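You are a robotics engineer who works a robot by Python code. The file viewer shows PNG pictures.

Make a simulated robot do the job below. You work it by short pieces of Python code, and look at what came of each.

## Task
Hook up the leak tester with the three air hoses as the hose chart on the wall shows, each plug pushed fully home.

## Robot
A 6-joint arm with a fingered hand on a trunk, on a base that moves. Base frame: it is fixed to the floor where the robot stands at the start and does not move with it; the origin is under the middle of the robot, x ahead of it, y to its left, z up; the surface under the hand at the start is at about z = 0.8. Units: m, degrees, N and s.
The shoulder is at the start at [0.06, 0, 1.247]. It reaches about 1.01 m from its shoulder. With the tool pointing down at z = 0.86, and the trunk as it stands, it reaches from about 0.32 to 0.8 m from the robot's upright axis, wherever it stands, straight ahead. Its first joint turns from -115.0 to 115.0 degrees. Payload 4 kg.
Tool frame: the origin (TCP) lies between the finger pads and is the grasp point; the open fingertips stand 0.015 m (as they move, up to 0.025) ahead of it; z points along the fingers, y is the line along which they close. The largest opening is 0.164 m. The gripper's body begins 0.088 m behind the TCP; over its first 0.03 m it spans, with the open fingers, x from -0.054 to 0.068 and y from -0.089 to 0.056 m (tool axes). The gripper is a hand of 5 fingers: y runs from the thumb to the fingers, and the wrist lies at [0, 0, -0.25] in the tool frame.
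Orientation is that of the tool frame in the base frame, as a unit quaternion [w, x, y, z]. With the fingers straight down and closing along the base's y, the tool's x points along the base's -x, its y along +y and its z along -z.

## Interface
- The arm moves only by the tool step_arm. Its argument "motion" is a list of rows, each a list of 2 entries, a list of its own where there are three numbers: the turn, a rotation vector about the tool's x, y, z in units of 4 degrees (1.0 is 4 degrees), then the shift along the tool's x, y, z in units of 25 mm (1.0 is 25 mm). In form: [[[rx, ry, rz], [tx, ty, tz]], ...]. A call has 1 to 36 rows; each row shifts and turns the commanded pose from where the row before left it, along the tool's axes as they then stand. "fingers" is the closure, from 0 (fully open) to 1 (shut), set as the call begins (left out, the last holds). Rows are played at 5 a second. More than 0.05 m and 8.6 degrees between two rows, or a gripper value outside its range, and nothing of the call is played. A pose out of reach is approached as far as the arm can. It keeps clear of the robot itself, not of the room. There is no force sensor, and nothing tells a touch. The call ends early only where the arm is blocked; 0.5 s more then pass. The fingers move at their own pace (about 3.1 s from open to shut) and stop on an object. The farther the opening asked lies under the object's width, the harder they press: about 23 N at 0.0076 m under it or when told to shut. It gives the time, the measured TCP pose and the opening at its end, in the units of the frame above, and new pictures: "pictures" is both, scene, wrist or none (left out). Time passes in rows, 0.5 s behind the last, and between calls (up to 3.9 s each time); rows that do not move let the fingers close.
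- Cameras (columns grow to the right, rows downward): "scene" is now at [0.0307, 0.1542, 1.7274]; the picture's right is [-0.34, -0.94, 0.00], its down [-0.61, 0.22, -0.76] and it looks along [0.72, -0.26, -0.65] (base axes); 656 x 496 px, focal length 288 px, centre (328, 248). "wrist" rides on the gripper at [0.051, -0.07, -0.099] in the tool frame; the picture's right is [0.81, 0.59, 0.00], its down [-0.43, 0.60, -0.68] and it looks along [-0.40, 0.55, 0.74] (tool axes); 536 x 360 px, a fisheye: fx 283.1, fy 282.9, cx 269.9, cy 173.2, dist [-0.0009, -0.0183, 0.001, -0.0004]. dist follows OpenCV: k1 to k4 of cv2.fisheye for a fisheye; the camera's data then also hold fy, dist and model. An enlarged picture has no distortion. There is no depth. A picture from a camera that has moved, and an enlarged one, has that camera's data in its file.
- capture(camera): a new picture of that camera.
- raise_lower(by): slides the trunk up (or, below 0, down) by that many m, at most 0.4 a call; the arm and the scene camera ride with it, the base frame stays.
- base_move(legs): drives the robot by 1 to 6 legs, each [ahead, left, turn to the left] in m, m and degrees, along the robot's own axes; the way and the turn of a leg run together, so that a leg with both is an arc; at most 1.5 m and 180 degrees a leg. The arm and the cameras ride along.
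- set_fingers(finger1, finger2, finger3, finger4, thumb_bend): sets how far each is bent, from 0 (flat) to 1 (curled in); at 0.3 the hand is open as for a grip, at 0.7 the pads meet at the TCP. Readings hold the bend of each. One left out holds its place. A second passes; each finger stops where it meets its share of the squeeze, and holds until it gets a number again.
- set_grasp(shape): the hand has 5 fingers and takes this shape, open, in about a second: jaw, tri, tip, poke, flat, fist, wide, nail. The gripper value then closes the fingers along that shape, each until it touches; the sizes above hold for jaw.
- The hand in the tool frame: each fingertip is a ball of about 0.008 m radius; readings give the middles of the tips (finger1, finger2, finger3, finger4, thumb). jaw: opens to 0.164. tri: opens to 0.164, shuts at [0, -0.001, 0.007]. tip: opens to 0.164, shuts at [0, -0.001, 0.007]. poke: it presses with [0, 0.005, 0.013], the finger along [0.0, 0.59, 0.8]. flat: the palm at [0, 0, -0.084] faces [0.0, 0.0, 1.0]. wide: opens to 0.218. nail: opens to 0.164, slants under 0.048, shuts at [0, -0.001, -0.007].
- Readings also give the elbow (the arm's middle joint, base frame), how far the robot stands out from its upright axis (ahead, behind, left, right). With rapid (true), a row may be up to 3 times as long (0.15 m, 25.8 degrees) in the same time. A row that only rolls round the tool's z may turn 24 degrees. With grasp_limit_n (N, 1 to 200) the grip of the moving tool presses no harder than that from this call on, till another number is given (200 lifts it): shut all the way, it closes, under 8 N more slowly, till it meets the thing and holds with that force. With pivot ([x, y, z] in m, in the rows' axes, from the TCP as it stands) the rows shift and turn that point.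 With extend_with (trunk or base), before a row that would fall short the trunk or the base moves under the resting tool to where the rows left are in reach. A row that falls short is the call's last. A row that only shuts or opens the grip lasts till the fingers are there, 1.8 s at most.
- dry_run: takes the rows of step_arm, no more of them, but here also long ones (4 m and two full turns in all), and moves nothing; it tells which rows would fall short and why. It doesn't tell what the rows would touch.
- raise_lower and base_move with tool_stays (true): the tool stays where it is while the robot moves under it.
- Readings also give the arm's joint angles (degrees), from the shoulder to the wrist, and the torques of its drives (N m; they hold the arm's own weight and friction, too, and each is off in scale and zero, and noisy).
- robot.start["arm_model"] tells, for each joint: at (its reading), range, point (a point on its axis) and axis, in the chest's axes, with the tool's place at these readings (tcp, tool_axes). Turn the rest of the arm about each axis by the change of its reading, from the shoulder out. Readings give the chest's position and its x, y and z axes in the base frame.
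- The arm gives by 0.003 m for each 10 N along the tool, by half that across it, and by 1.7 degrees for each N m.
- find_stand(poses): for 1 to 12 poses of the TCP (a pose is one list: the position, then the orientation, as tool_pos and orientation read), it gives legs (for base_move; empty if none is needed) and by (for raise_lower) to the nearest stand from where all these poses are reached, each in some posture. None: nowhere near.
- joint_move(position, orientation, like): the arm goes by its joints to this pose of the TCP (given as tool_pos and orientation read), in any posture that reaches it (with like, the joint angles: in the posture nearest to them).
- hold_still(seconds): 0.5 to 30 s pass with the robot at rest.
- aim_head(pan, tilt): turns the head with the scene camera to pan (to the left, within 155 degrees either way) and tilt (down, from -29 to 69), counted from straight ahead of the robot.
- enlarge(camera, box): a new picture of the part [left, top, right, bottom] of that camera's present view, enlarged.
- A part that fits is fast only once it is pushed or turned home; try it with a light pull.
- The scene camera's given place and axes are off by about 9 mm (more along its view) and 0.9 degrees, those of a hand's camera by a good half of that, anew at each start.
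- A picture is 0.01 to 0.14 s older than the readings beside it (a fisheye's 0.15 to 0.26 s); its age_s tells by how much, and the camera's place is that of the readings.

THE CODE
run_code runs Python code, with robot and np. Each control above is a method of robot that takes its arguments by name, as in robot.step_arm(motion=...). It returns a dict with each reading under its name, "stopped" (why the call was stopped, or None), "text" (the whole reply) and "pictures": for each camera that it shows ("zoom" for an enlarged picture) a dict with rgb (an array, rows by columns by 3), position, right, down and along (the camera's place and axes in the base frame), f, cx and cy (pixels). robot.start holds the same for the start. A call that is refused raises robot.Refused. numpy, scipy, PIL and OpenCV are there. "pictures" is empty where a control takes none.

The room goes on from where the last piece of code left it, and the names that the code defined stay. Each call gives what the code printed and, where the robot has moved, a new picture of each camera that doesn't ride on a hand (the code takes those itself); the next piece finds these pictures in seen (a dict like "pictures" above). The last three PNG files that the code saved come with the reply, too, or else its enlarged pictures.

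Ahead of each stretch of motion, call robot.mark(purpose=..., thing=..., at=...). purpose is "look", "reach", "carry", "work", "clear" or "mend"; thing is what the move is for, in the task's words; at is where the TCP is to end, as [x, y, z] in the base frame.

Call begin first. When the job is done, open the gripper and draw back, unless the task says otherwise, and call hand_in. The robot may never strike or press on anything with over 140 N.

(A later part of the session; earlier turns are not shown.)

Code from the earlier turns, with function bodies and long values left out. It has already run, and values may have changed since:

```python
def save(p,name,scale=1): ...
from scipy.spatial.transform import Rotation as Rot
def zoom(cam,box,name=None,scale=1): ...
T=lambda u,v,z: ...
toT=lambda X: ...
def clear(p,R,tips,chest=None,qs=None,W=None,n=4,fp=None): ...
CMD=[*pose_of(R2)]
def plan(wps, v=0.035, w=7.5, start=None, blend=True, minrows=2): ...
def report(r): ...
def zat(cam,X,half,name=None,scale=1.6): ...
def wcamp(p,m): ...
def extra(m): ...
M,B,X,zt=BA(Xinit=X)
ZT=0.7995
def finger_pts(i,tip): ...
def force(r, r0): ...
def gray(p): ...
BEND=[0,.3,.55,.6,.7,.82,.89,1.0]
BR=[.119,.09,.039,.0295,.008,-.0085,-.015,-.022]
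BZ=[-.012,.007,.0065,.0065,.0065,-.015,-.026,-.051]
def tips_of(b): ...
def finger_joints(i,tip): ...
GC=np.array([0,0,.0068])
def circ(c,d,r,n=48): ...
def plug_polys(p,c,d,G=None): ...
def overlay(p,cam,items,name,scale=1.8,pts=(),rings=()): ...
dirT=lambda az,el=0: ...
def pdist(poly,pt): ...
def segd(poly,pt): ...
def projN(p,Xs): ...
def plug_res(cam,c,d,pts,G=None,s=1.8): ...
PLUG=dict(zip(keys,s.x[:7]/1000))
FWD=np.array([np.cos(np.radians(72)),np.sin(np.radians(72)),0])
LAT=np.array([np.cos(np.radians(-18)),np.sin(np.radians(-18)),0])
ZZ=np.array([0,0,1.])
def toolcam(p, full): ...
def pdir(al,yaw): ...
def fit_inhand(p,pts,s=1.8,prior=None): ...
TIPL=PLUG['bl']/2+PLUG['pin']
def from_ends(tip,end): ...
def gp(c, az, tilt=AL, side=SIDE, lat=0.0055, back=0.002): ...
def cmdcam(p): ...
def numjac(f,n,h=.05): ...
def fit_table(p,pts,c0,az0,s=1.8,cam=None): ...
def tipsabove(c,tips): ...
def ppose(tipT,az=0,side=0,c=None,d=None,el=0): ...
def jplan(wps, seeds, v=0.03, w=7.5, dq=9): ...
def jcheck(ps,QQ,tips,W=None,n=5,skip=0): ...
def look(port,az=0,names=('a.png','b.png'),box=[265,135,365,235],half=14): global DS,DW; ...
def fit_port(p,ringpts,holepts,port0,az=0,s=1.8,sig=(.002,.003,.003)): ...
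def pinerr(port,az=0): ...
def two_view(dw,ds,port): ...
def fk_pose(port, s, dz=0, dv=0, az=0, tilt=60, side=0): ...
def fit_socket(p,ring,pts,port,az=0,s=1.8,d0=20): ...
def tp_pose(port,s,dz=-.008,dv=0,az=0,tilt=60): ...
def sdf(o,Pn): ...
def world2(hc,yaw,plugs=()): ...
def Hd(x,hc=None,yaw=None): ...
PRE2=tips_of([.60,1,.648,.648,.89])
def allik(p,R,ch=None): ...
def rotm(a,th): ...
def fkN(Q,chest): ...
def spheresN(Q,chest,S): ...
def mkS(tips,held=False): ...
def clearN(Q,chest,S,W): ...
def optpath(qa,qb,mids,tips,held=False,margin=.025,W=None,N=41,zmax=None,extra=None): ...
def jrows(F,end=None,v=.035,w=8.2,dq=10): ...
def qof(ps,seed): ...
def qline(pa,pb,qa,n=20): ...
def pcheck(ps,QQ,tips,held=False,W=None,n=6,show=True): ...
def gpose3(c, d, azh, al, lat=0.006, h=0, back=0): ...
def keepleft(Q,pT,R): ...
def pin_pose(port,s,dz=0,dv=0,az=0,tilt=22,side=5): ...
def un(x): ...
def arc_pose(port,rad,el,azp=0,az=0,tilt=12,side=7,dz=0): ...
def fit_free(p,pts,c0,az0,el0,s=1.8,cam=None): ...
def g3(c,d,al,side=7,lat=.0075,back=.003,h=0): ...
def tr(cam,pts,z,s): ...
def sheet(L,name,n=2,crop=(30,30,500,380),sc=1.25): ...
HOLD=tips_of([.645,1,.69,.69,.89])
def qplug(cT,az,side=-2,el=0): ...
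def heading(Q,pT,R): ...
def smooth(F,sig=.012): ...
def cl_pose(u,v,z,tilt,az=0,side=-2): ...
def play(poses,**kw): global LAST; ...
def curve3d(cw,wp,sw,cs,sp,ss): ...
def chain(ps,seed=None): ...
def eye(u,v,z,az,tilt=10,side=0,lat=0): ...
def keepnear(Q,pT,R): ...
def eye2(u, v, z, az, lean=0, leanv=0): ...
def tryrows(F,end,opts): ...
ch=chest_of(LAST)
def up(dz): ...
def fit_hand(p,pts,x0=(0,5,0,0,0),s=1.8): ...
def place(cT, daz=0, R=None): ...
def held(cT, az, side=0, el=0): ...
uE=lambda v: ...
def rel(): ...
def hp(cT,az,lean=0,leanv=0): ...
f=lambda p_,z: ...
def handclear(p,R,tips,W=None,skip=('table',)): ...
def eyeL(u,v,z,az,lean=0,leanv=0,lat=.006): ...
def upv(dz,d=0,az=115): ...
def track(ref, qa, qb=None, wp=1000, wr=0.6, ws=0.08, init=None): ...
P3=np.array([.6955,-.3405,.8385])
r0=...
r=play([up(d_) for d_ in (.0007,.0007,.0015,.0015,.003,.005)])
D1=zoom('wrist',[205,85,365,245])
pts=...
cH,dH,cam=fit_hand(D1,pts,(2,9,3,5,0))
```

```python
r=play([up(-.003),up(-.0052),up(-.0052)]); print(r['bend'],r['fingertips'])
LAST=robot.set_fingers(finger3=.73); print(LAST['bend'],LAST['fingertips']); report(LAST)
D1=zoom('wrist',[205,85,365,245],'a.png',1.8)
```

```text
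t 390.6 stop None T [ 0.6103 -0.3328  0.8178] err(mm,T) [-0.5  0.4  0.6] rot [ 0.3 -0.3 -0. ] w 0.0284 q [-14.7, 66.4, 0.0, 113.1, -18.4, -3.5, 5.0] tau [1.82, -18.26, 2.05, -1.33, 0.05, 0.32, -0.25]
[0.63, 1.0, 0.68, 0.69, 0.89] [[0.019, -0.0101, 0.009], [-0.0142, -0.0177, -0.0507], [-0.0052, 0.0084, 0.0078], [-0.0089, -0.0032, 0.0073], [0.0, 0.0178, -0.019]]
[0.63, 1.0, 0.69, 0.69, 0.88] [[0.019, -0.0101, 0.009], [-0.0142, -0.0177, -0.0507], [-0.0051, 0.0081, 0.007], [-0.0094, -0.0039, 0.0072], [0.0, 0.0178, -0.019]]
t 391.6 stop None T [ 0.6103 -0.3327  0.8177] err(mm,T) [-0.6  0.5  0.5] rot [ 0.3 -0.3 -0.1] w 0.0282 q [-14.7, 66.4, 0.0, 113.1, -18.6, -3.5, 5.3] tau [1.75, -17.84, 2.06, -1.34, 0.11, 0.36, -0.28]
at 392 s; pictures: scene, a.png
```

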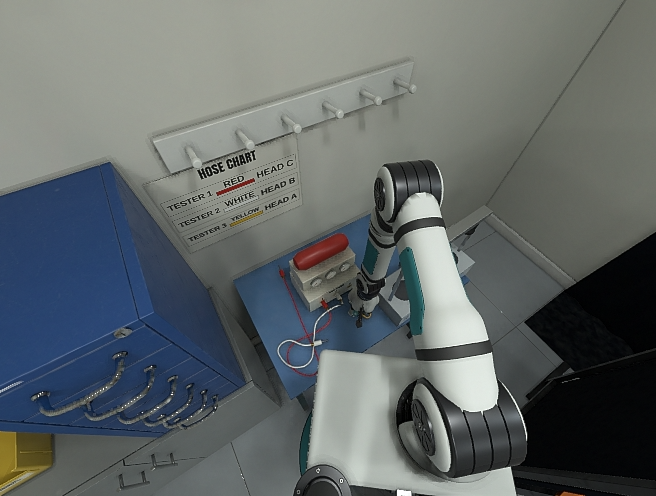

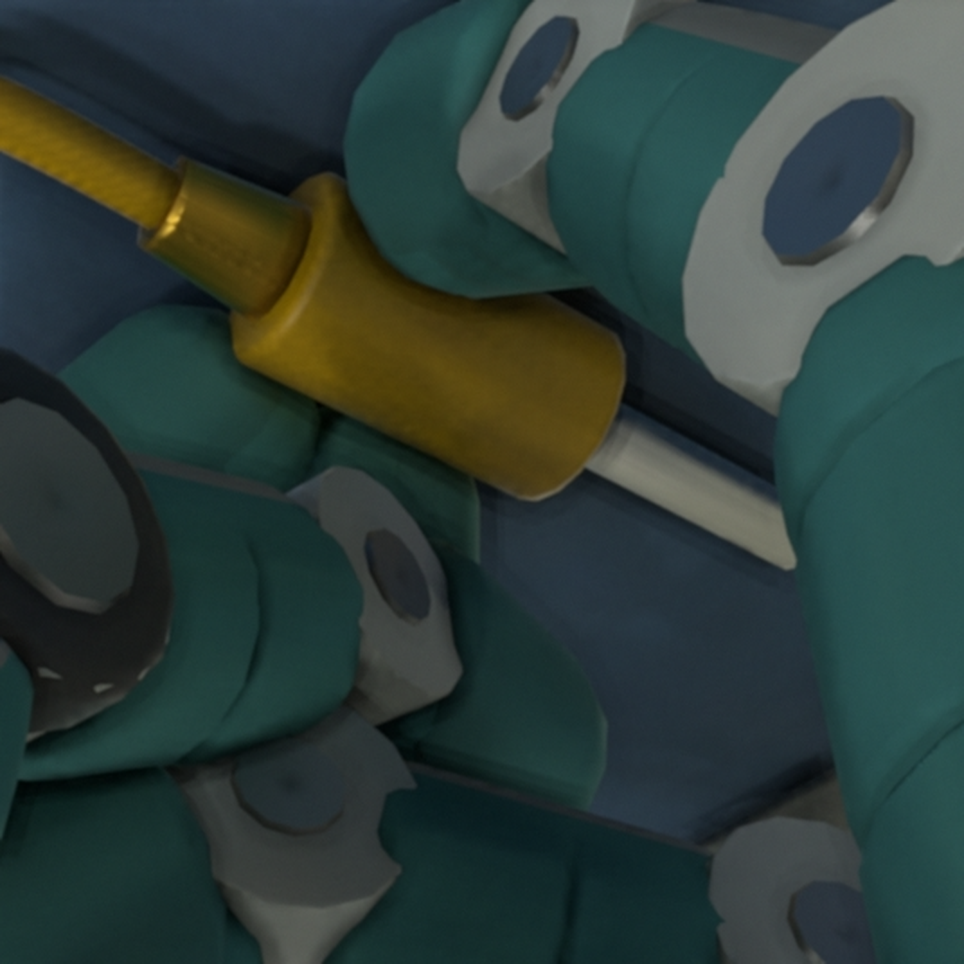

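```python
pts=dict(bar=[(330,173),(345,180),(231,330),(243,362),(380,432),(525,499),(560,488),(605,435),(625,370),(615,335),(570,305),(300,183)],pin=[(632,408),(700,444),(770,482),(592,472),(690,523),(780,567)],fer=[(187,160),(240,177),(285,196),(139,243),(185,277),(230,305)])
cH,dH,cam=fit_hand(D1,pts,(2,9,3,5,0)); rel(); print(toT(CMD[0]+CMD[1]@cH), toT(CMD[1]@dH))
```

```text
fwd,left,out(mm),alpha,yaw [2.3 8.5 3.3 0.7 3. ] sd [0.3 0.2 0.4 2.7 1.6] maxres 2.0
0 axial -5.4 lat 13.0 out -1.1 dist 13.0
2 axial 3.0 lat -16.0 out -3.2 dist 16.3
3 axial -9.8 lat -15.7 out -2.8 dist 16.0
4 axial 13.5 lat -14.7 out -29.3 dist 32.8
[ 0.6125 -0.3246  0.807 ] [0.979  0.1982 0.0474]
at 392 s; pictures: none, as the robot has not moved
```

```python
r=play([up(-.0025)]*4); print(r['bend'],r['fingertips'],force(r,r0))
D1=zoom('wrist',[205,85,365,245]); overlay(D1,wcamp(D1,M['wrist']),[(cH,dH)],'a.png')
```

```text
t 392.6 stop None T [ 0.6109 -0.3348  0.8188] err(mm,T) [ 0.  -1.6  4.1] rot [ 0.3 -0.3 -0.1] w 0.0279 q [-14.7, 66.5, 0.0, 113.0, -19.5, -3.5, 6.2] tau [1.94, -14.97, 2.08, -0.57, 0.03, 0.58, -0.28]
[0.63, 1.0, 0.69, 0.69, 0.89] [[0.0187, -0.0102, 0.0084], [-0.0142, -0.0177, -0.0507], [-0.0051, 0.0081, 0.007], [-0.0094, -0.0039, 0.0072], [0.0, 0.0178, -0.019]] [ -0.9  -0.6 -14.8]
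at 393 s; pictures: scene, a.png
```

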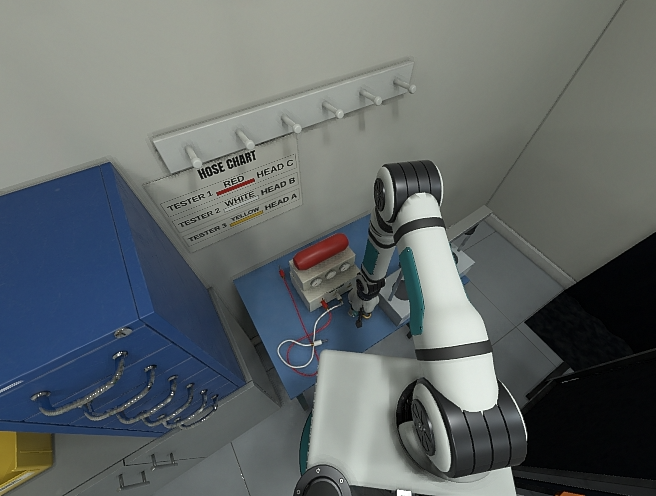

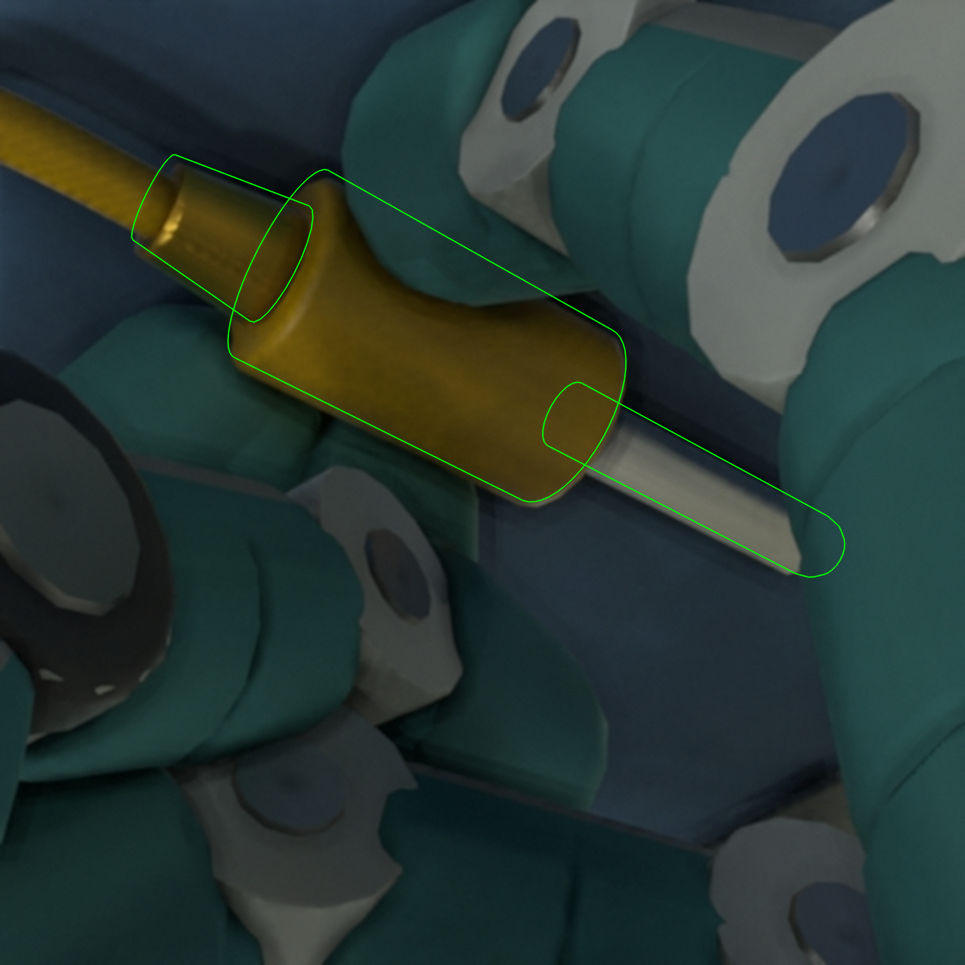

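```python
cH=GC+(2.3*FWD+8.2*LAT+2.8*ZZ)/1000; dH=pdir(3.5,1.3)
def tipat(port,dx,az=0,side=0,el=0,dv=0,dz=0):
    d=toT(dirT(az)); l=toT(dirT(az+90)); return held(np.array(port)+d*dx+l*dv+[0,0,dz]-toT(dirT(az,el))*TIPL,az,side,el)
pre=tipat(P3,-.010,0,-8)
start=up(.0065)
mid=held((.622,-.333,.828),4,-5)
ps=[up(.002),up(.004),start]+plan([mid,pre],v=.010,w=5,start=start)
QQ=chain(ps); ok=pcheck(ps,QQ,HOLD,held=True); print(QQ[::2].round(0))
if ok:
    r=play(ps); print(r['bend'],r['fingertips'])
    look(P3,box=[215,85,395,265])
```

```text
10 rows [('plug/table', (0, 0)), ('plug/tlow', (14, 9)), ('f4/head', (19, 9)), ('f1/plug2', (25, 9)), ('palm/postL', (32, 0)), ('fore/bar', (33, 0))]
qmin [-19.  62.   0. 113. -14.  -6. -80.] qmax [-15.  67.   0. 114.  80.  -3.   1.]
[[0.611, -0.333, 0.817], [0.612, -0.334, 0.823], [0.624, -0.342, 0.841], [0.639, -0.347, 0.849]]
every row is in reach
[[-15.  67.   0. 113. -14.  -3.   0.]
 [-15.  66.   0. 113. -14.  -3.   1.]
 [-16.  65.   0. 114.  15.  -3. -25.]
 [-17.  63.   0. 114.  54.  -5. -58.]
 [-19.  63.   0. 113.  77.  -6. -77.]]
t 395.1 stop None T [ 0.6393 -0.348   0.8488] err(mm,T) [ 0.5 -0.8 -0.2] rot [ 0.1 -0.3 -0. ] w 0.03 q [-18.7, 62.3, 0.0, 113.1, 74.8, -6.5, -75.1] tau [0.93, -21.48, 2.03, -2.95, 0.1, -0.03, -0.25]
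[0.62, 1.0, 0.71, 0.68, 0.86] [[0.02, -0.011, 0.0089], [-0.0141, -0.0172, -0.0522], [-0.0035, 0.0059, 0.0056], [-0.0096, -0.0048, 0.0075], [0.0006, 0.017, -0.0201]]
at 395 s; pictures: scene, a.png, b.png
```

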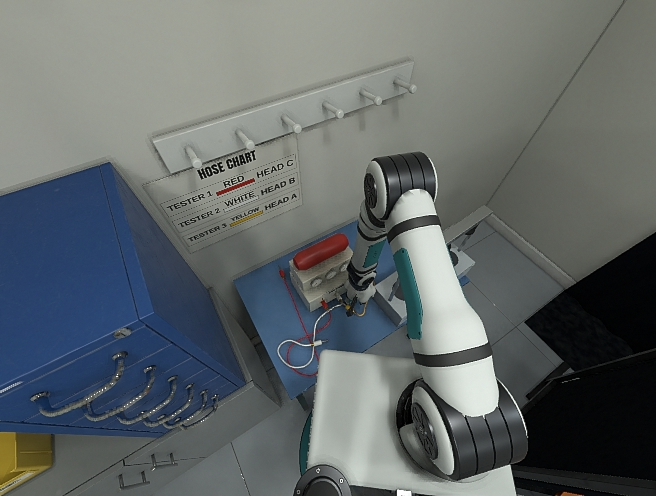

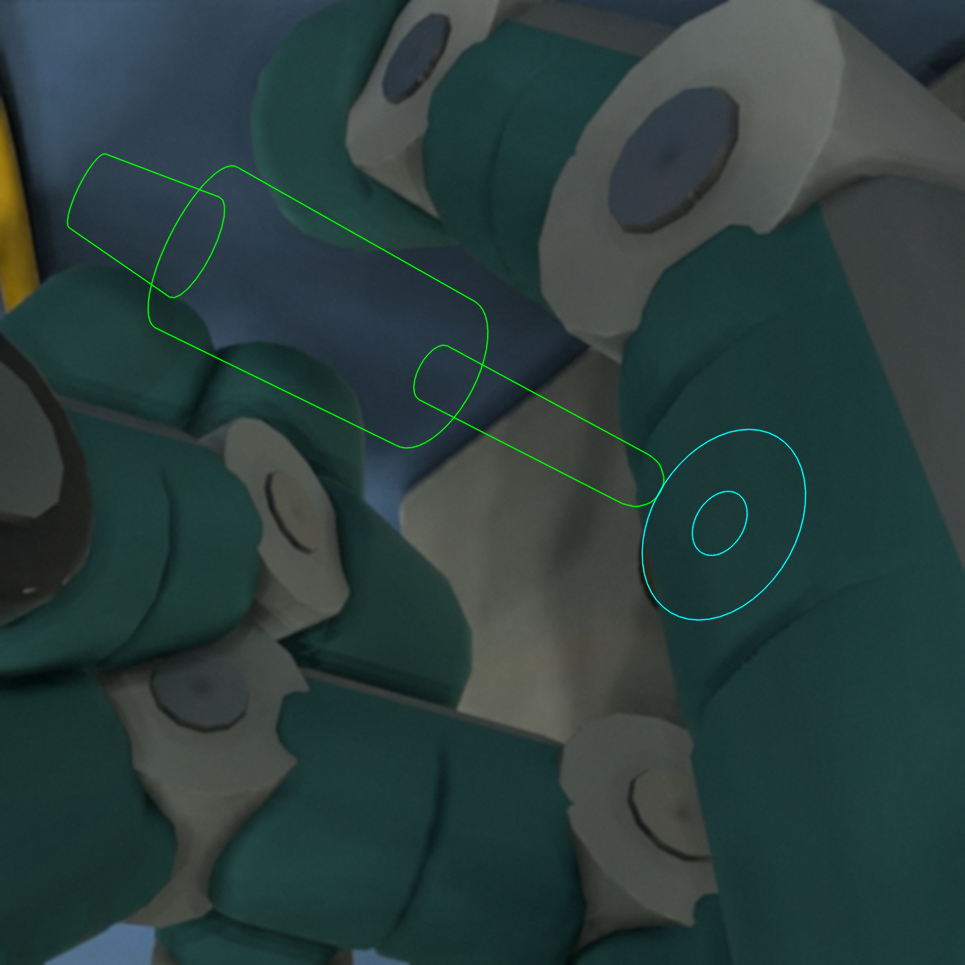

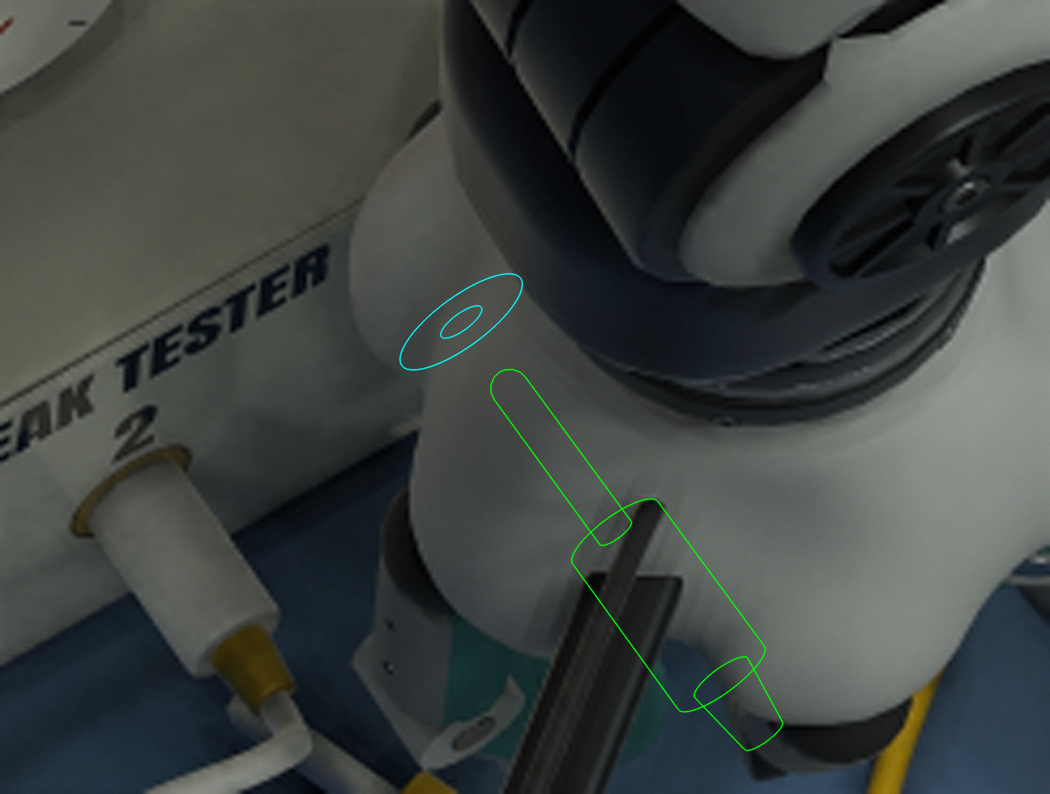

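```python
r=robot.capture(camera='wrist'); save(r['pictures']['wrist'],'w.png',2); print(r['text'])
DS=zat('scene',T(.63,-.32,.81),30,'s.png',1.6)
print(np.c_[BEND,BR,BZ])
```

```text
taken
[[ 0.      0.119  -0.012 ]
 [ 0.3     0.09    0.007 ]
 [ 0.55    0.039   0.0065]
 [ 0.6     0.0295  0.0065]
 [ 0.7     0.008   0.0065]
 [ 0.82   -0.0085 -0.015 ]
 [ 0.89   -0.015  -0.026 ]
 [ 1.     -0.022  -0.051 ]]
at 395 s; pictures: w.png, s.png
```

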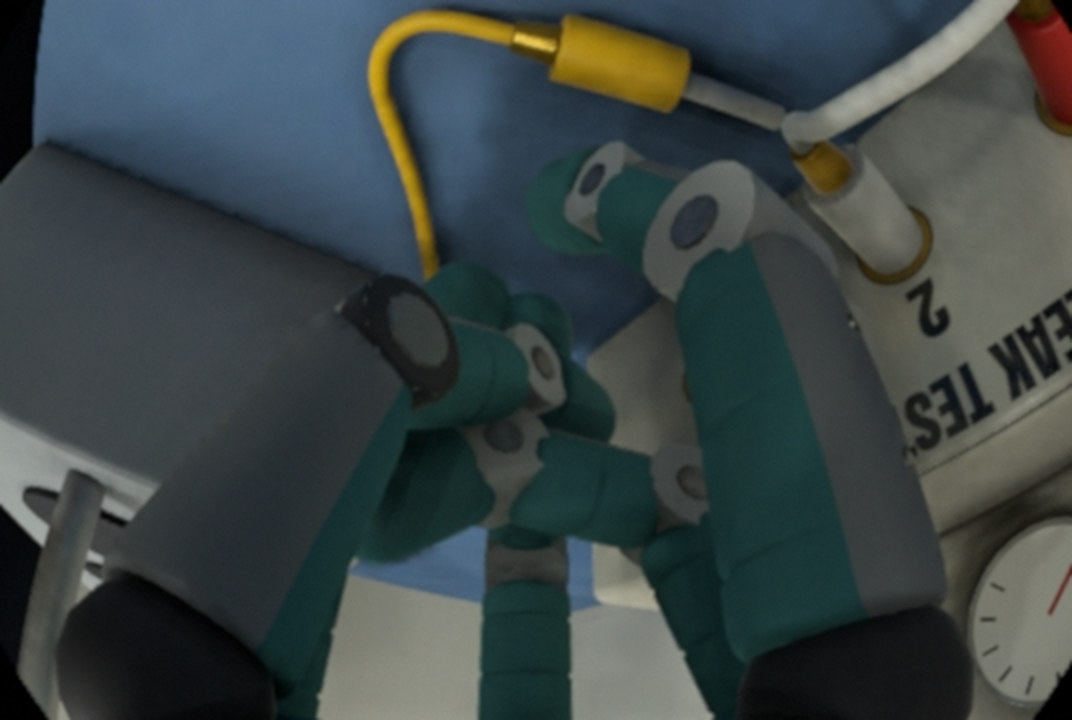

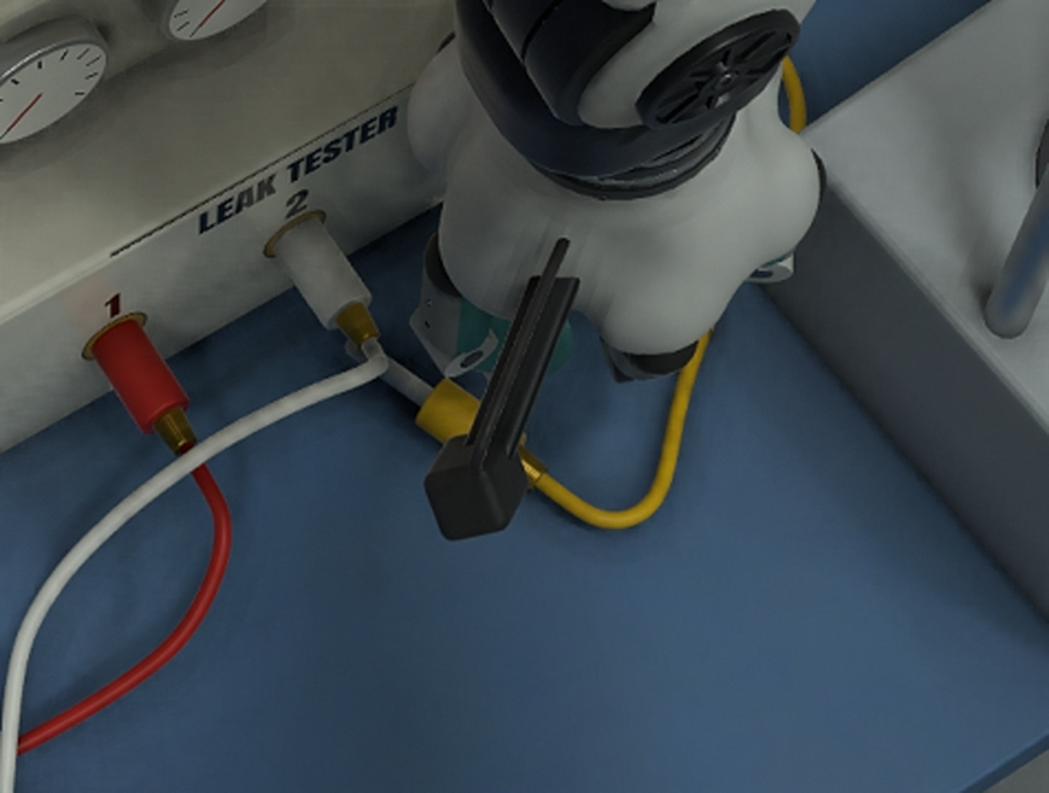

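```python
D1=zoom('wrist',[245,0,405,90],'a.png',1.8)
```

```text
at 395 s; pictures: a.png
```

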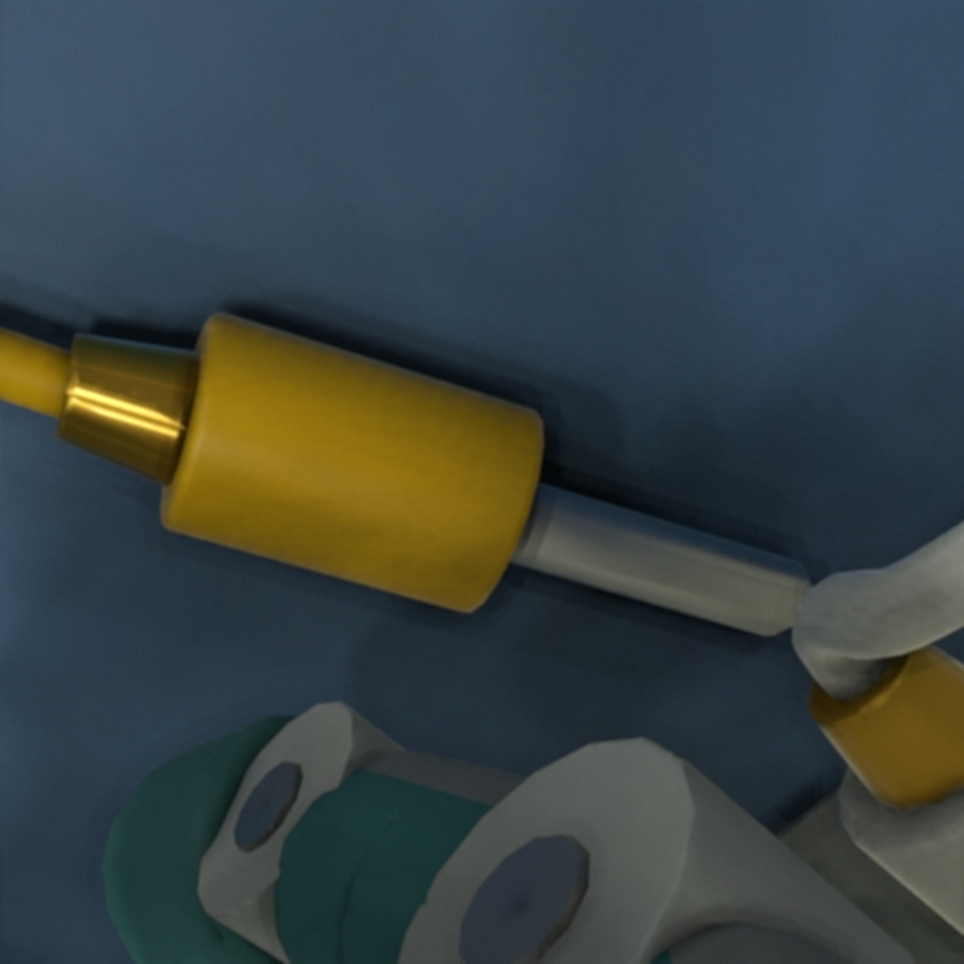

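```python
pts=dict(bar=[(222,313),(380,361),(530,410),(543,435),(530,515),(490,595),(470,612),(320,572),(170,530),(161,505),(205,325)],pin=[(555,486),(680,526),(795,561),(520,566),(640,601),(765,634),(808,580)],fer=[(78,334),(135,341),(190,349),(59,436),(110,459),(155,478)])
cY2,aY2=fit_table(D1,pts,(.63,-.305),22)
for da in (0,-6,-12):
    gY=gp((*cY2,ZT+.0094),aY2+da,tilt=3.5,side=-1.3,lat=.007,back=.002); s_=allik(*gY); print(s_,clear(*gY,PRE2,ch,s_[0],n=7)[2])
```

```text
table fit [ 631.2 -301.3   20.2] maxres 4.1
[array([-19.,  67.,   0., 111., -36.,  -2.,  15.]), array([ -19.,   67.,    0.,  111.,  144.,    2., -165.])] [('f1/table', 1), ('f4/table', 1), ('f3/table', 3), ('f2/plug2', 9), ('f5/plug2', 19), ('f3/tlow', 20), ('f2/tlow', 30)]
[array([-19.,  67.,   0., 111., -23.,  -2.,   8.]), array([ -19.,   67.,    0.,  111.,  157.,    2., -172.])] [('f1/table', 1), ('f4/table', 1), ('f3/table', 3), ('f2/plug2', 10), ('f5/plug2', 20), ('f3/tlow', 24), ('f2/tlow', 29)]
[array([-20.,  67.,   0., 111., -11.,  -2.,   3.])] [('f1/table', 1), ('f4/table', 1), ('f3/table', 3), ('f2/plug2', 10), ('f5/plug2', 22), ('f2/tlow', 27), ('f3/tlow', 28)]
at 395 s; pictures: none, as the robot has not moved
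```

```python
gY=gp((*cY2,ZT+.0098),aY2-7,tilt=3.5,side=-1.3,lat=.007,back=.002)
gm=gp((cY2[0]-.003,cY2[1]-.003,ZT+.028),aY2-8,tilt=4,side=-2.5,lat=.007,back=.002)
ref=plan([gm,gY],v=.010,w=5)
qa=qof(tuple(CMD),LAST['joint angles']); qb=qof(gY,[-19,67,0,111,-21,-2,7])
ps,QQ=track(ref,qa,qb,wr=1.5); ok=pcheck(ps,QQ,PRE2); print(QQ.round(0))
if ok:
    robot.mark(purpose='mend',thing='yellow hose plug: grip it anew',at=gY[0].tolist())
    LAST=robot.set_fingers(finger1=.59,finger3=.645,finger4=.645); print(LAST['bend'],LAST['fingertips'])
    r0=play(ps,grasp_limit_n=200); print(r0['bend'])
    D1=zoom('wrist',[205,85,365,245]); overlay(D1,cmdcam(D1),[(T(*cY2,ZT+PLUG['br']),dirT(aY2))],'a.png')
```

```text
max pos err mm 0.1 max rot err 0.5
8 rows [('f1/table', (1, 7)), ('f2/plug2', (10, 7)), ('f4/head', (15, 0)), ('f3/tlow', (24, 7)), ('f4/postL', (43, 0)), ('f1/plug1', (44, 7))]
qmin [-20.  63.   0. 111. -21.  -6. -70.] qmax [-19.  67.   0. 114.  70.  -2.   7.]
[[0.638, -0.345, 0.848], [0.63, -0.321, 0.838], [0.63, -0.309, 0.819]]
every row is in reach
[[-19.  63.   0. 113.  70.  -6. -70.]
 [-19.  63.   0. 114.  59.  -5. -62.]
 [-19.  63.   0. 114.  45.  -4. -52.]
 [-19.  64.   0. 114.  31.  -3. -40.]
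 [-20.  64.   0. 114.  16.  -3. -28.]
 [-20.  65.   0. 113.   3.  -3. -15.]
 [-20.  67.   0. 112.  -9.  -2.  -4.]
 [-19.  67.   0. 111. -21.  -2.   7.]]
[0.58, 1.0, 0.66, 0.64, 0.86] [[0.0298, -0.0105, 0.008], [-0.0141, -0.0172, -0.0522], [-0.0096, 0.0134, 0.0064], [-0.0189, -0.0062, 0.007], [0.0003, 0.0174, -0.0193]]
t 398.6 stop None T [ 0.6307 -0.3091  0.8164] err(mm,T) [ 0.3 -0.6  0.2] rot [-0.5  0.1 -0.2] w 0.0308 q [-19.4, 66.9, 0.0, 111.3, -8.9, -2.0, -4.4] tau [1.44, -21.58, 2.02, -2.66, 0.22, -0.07, -0.26]
[0.6, 1.0, 0.64, 0.64, 0.89]
at 399 s; pictures: scene, a.png
```

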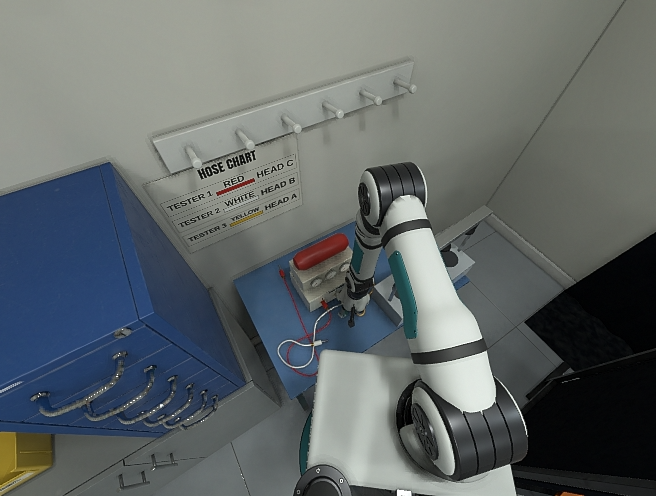

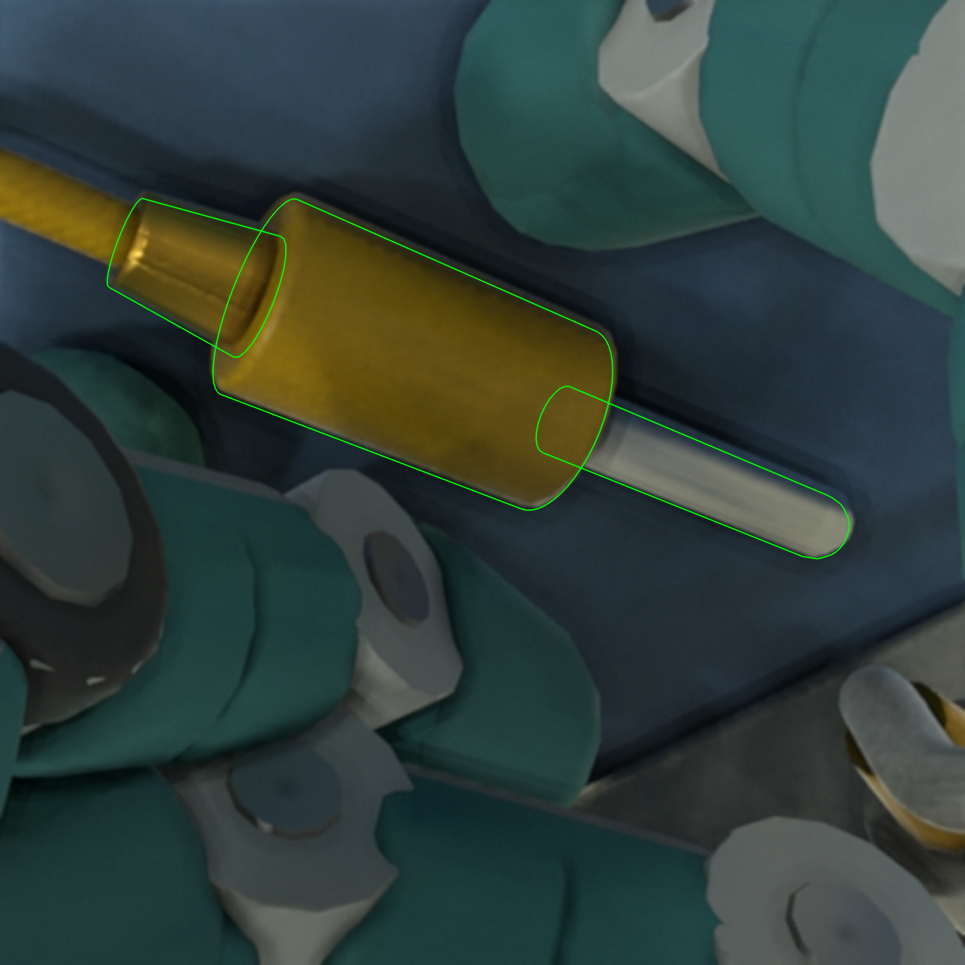

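```python
LAST=robot.set_fingers(finger1=.66,finger3=.69,finger4=.69); print(LAST['bend'],LAST['fingertips']); report(LAST)
r=play([up(-.002)]+[up(-.004)]*4); print(r['bend'],r['fingertips'],force(r,r0))
D1=zoom('wrist',[205,85,365,245],'a.png',1.8)
```

```text
[0.62, 1.0, 0.68, 0.69, 0.87] [[0.0238, -0.007, 0.0071], [-0.0142, -0.0164, -0.0509], [-0.0047, 0.0094, 0.0068], [-0.0089, -0.0042, 0.0067], [0.0, 0.0173, -0.019]]
t 399.9 stop None T [ 0.6308 -0.3094  0.8172] err(mm,T) [ 0.4 -0.9  1. ] rot [-0.4  0.2 -0.2] w 0.0274 q [-19.4, 66.9, 0.0, 111.3, -9.0, -2.0, -4.3] tau [1.18, -20.73, 2.02, -2.15, 0.09, 0.04, -0.21]
t 401.2 stop None T [ 0.6304 -0.3092  0.8145] err(mm,T) [-0.  -0.8  2.3] rot [-0.4  0.2 -0.4] w 0.0262 q [-19.4, 67.1, 0.0, 111.0, -9.8, -1.7, -3.4] tau [1.45, -17.63, 2.04, -2.19, 0.06, -0.04, -0.23]
[0.63, 1.0, 0.68, 0.69, 0.89] [[0.0226, -0.0058, 0.0056], [-0.0142, -0.0164, -0.0509], [-0.0047, 0.0094, 0.0068], [-0.0095, -0.0029, 0.0056], [0.0, 0.0173, -0.019]] [  0.4  -0.1 -10.3]
at 401 s; pictures: scene, a.png
```

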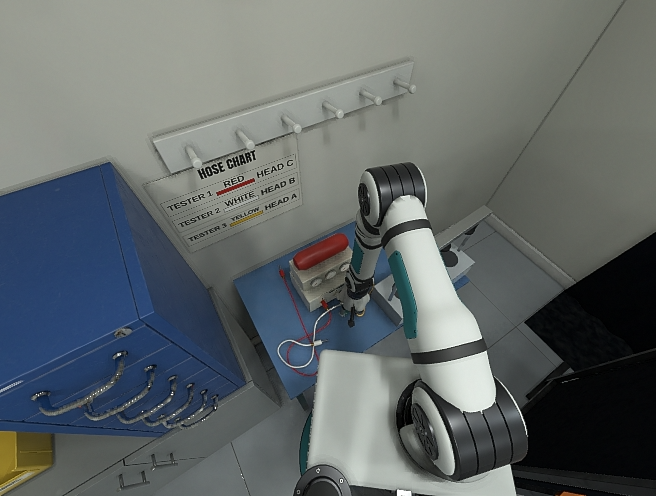

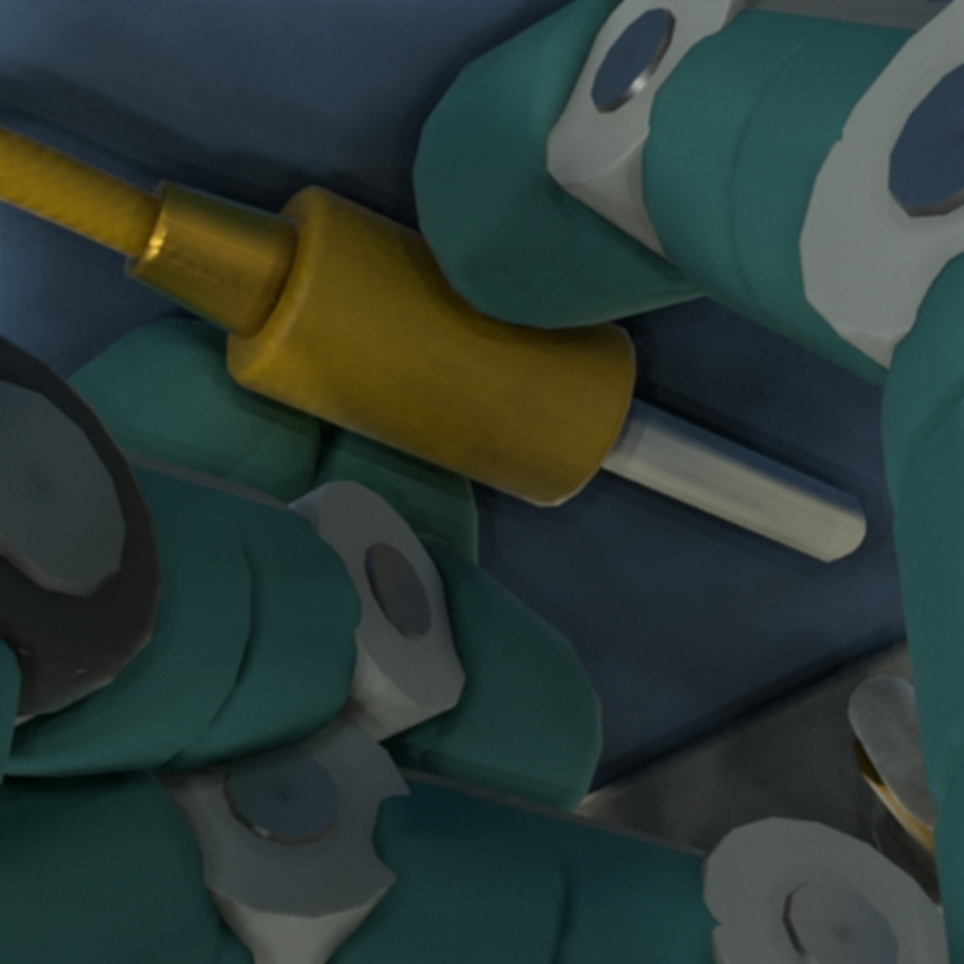

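```python
g_=gp((*cY2,ZT+.0104),aY2-7,tilt=3.5,side=0,lat=.007,back=.002)
r=play([((CMD[0]+g_[0])/2,CMD[1]),g_]); print(r['bend'],r['fingertips'])
LAST=robot.set_fingers(finger1=.662,finger3=.69,finger4=.69); print(LAST['bend'],LAST['fingertips']); report(LAST)
D1=zoom('wrist',[205,85,365,245],'a.png',1.8)
```

```text
t 402.1 stop None T [ 0.6305 -0.3114  0.8171] err(mm,T) [ 0.  -2.7  0.4] rot [-1.6 -0.2 -0.2] w 0.0262 q [-19.3, 66.9, 0.0, 111.2, -11.9, -1.9, -1.3] tau [1.63, -20.17, 1.92, -1.98, 0.18, 0.28, -0.26]
[0.62, 1.0, 0.68, 0.69, 0.88] [[0.0233, -0.0074, 0.0068], [-0.0142, -0.0164, -0.0509], [-0.0047, 0.0094, 0.0068], [-0.0091, -0.003, 0.0072], [-0.0006, 0.0174, -0.0178]]
[0.64, 1.0, 0.68, 0.67, 0.89] [[0.0172, -0.0066, 0.0086], [-0.0144, -0.0164, -0.0506], [-0.0062, 0.0085, 0.0078], [-0.0112, -0.0034, 0.0078], [-0.0004, 0.0181, -0.0175]]
t 403.2 stop None T [ 0.6296 -0.3086  0.8177] err(mm,T) [-0.8  0.   1. ] rot [-1.6 -0.2 -0.4] w 0.0239 q [-19.3, 66.7, 0.0, 111.5, -15.2, -1.9, 2.1] tau [2.38, -17.27, 2.02, -2.11, 0.12, 0.25, -0.26]
at 403 s; pictures: scene, a.png
```

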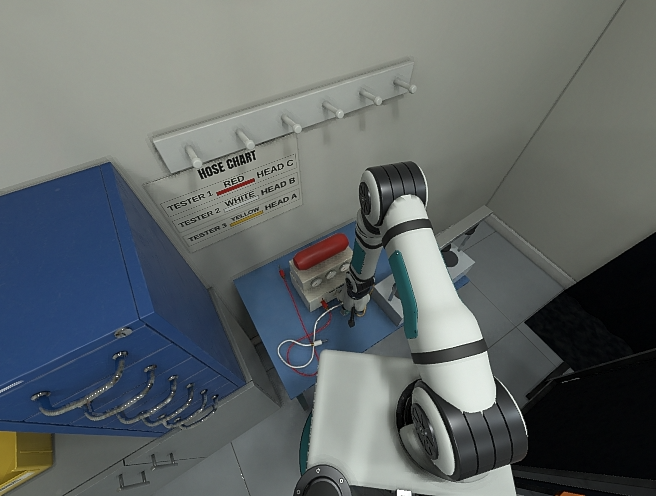

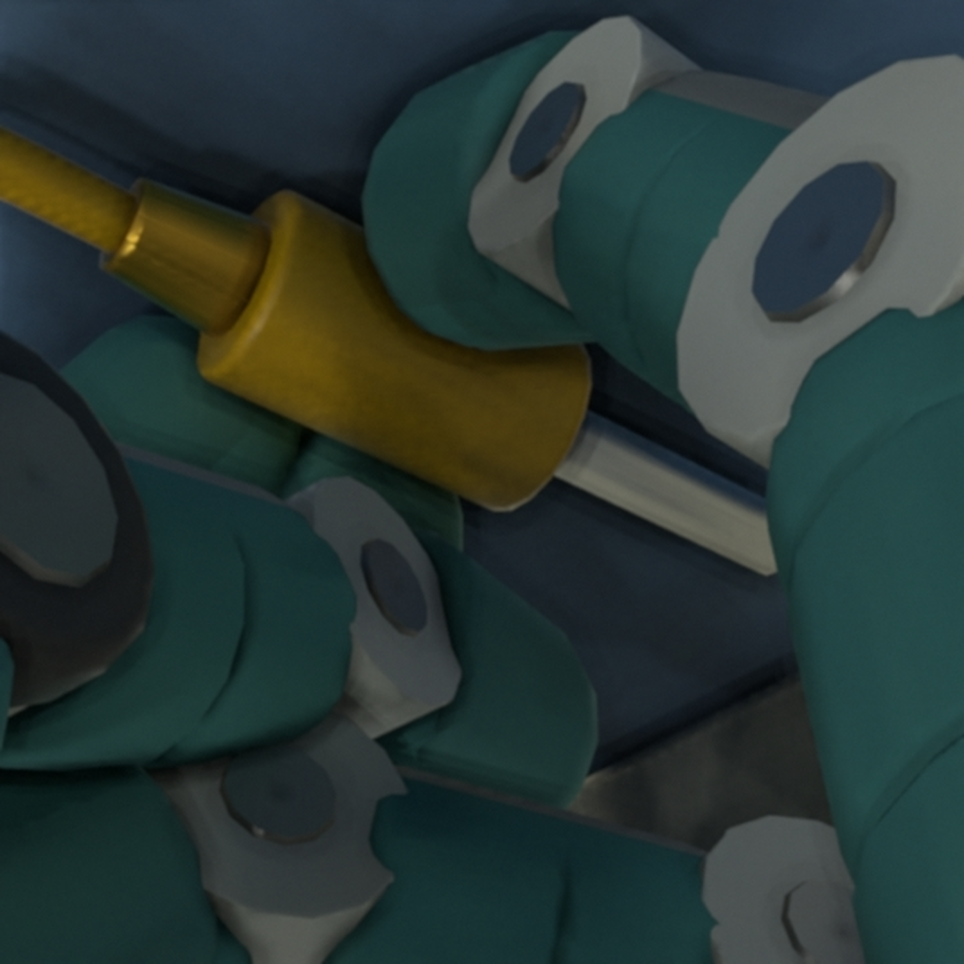

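```python
pts=dict(bar=[(288,190),(325,207),(360,224),(198,350),(208,380),(350,446),(495,509),(530,498),(572,445),(591,385),(585,350),(258,203)],pin=[(598,415),(680,456),(760,497),(560,480),(660,527),(760,573)],fer=[(145,179),(200,197),(245,214),(101,266),(150,300),(195,326)])
cH,dH,cam=fit_hand(D1,pts,(1,8,3,4,2)); rel()
dH=pdir(3.5,np.degrees(np.arcsin(dH@LAT))); cH=cH-ZZ*.0005
pre=tipat(P3,-.009,0,-7)
press=[up(-.002)]+[up(-.004)]*4+[up(-.001),up(.002)]
start=up(.006)
mid=held((.632,-.322,.824),7,-3)
ref=[start]+plan([mid,pre],v=.012,w=5,start=start)
qa=qof(tuple(CMD),[-19,67,0,111,-15,-2,2]); qb=qof(pre,[-19,62,0,113,75,-6,-75])
ps,QQ=track(ref,np.array(LAST['joint angles']),qb,wr=1.); ok=pcheck(press+ps,QQ,HOLD,held=True); print(QQ.round(0))
if ok:
    robot.mark(purpose='carry',thing='yellow hose plug to tester port 3',at=pre[0].tolist())
    r=play(press+ps); print(r['bend'],r['fingertips'])
    look(P3,box=[215,85,395,265])
```

```text
fwd,left,out(mm),alpha,yaw [0.7 6.2 2.7 2.9 3. ] sd [0.3 0.3 0.5 2.4 1.5] maxres 2.3
0 axial -1.0 lat 12.2 out -0.9 dist 12.3
2 axial 4.6 lat -15.0 out -1.9 dist 15.1
3 axial -8.3 lat -15.4 out -1.3 dist 15.5
4 axial 14.4 lat -13.0 out -27.7 dist 30.7
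max pos err mm 0.0 max rot err 1.8
15 rows [('plug/table', (6, 0)), ('plug/tlow', (13, 7)), ('f2/plug2', (14, 0)), ('f4/head', (21, 7)), ('palm/gauges', (44, 7)), ('f1/plug1', (47, 0))]
qmin [-20.  63.   0. 111.  -3.  -5. -84.] qmax [-18.  66.   0. 113.  85.  -0. -10.]
[[0.63, -0.309, 0.815], [0.63, -0.309, 0.813], [0.63, -0.309, 0.819], [0.631, -0.317, 0.827], [0.637, -0.339, 0.842]]
would fall short: row 8 (row 8: the arm can't take that pose from this posture; short by 0.003 m and 1.0 degrees; another posture of the arm reaches the last pose; with extend_with the robot looks for a place from which the rows are in reach)
[[-20.  66.   0. 112.  -3.  -1. -10.]
 [-19.  66.   0. 111.   9.  -0. -21.]
 [-19.  65.   0. 112.  22.  -0. -33.]
 [-18.  65.   0. 112.  36.  -1. -43.]
 [-18.  64.   0. 113.  50.  -3. -54.]
 [-18.  63.   0. 113.  62.  -4. -64.]
 [-19.  63.   0. 113.  74.  -5. -74.]
 [-19.  63.   0. 112.  85.  -5. -84.]]
at 403 s; pictures: scene
```

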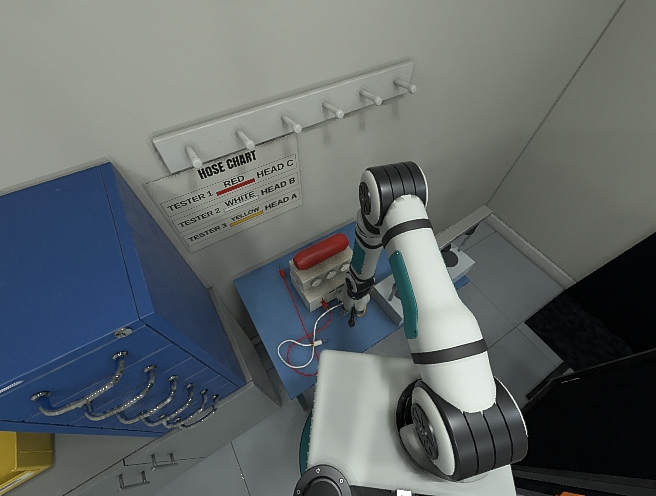

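```python
Ract=Rot.from_rotvec(dirT(0)*np.radians(-1.4)).as_matrix()@CMD[1]
def up2(dz): return (CMD[0]+np.array([0,0,dz]),Ract)
press=[up2(-.002)]+[up2(-.004)]*4+[up2(-.001),up2(.002)]
start=up2(.006); pre=tipat(P3,-.009,0,-8)
for du in (0,-.004,-.008):
    ps=[start]+plan([held((.624+du,-.312,.820),11,-4,1.5),held((.630+du,-.334,.835),2,-7,1),pre],v=.012,w=4,start=start)
    QQ=chain(ps); ok=pcheck(press+ps,QQ,HOLD,held=True,show=False); print(QQ[:,4:6].round(0).tolist())
    if ok: break
if ok:
    robot.mark(purpose='carry',thing='yellow hose plug to tester port 3',at=pre[0].tolist())
    r=play(press+ps); print(r['bend'],r['fingertips'])
    look(P3,box=[215,85,395,265])
```

```text
16 rows [('plug/table', (6, 0)), ('plug/tlow', (13, 8)), ('f2/plug2', (15, 0)), ('f4/head', (22, 8)), ('palm/gauges', (44, 8)), ('palm/postL', (46, 6))]
qmin [-19.  63.   0. 112. -25.  -6. -80.] qmax [-19.  66.   0. 115.  82.  -1.  12.]
every row is in reach
[[-25.0, -1.0], [-11.0, -2.0], [4.0, -4.0], [12.0, -6.0], [26.0, -6.0], [41.0, -6.0], [58.0, -6.0], [75.0, -6.0], [82.0, -6.0]]
t 406.9 stop None T [ 0.6421 -0.346   0.8491] err(mm,T) [ 0.8 -0.6  0.9] rot [-0.6 -0.  -0.4] w 0.0228 q [-19.4, 62.4, 0.0, 112.8, 79.6, -7.1, -77.1] tau [1.7, -21.41, 2.12, -3.29, 0.03, -0.06, -0.28]
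[0.65, 1.0, 0.68, 0.69, 0.86] [[0.0176, -0.0052, 0.0075], [-0.014, -0.0168, -0.0522], [-0.0053, 0.0104, 0.0067], [-0.0095, -0.0023, 0.0054], [0.0002, 0.0167, -0.0191]]
at 407 s; pictures: scene, a.png, b.png
```

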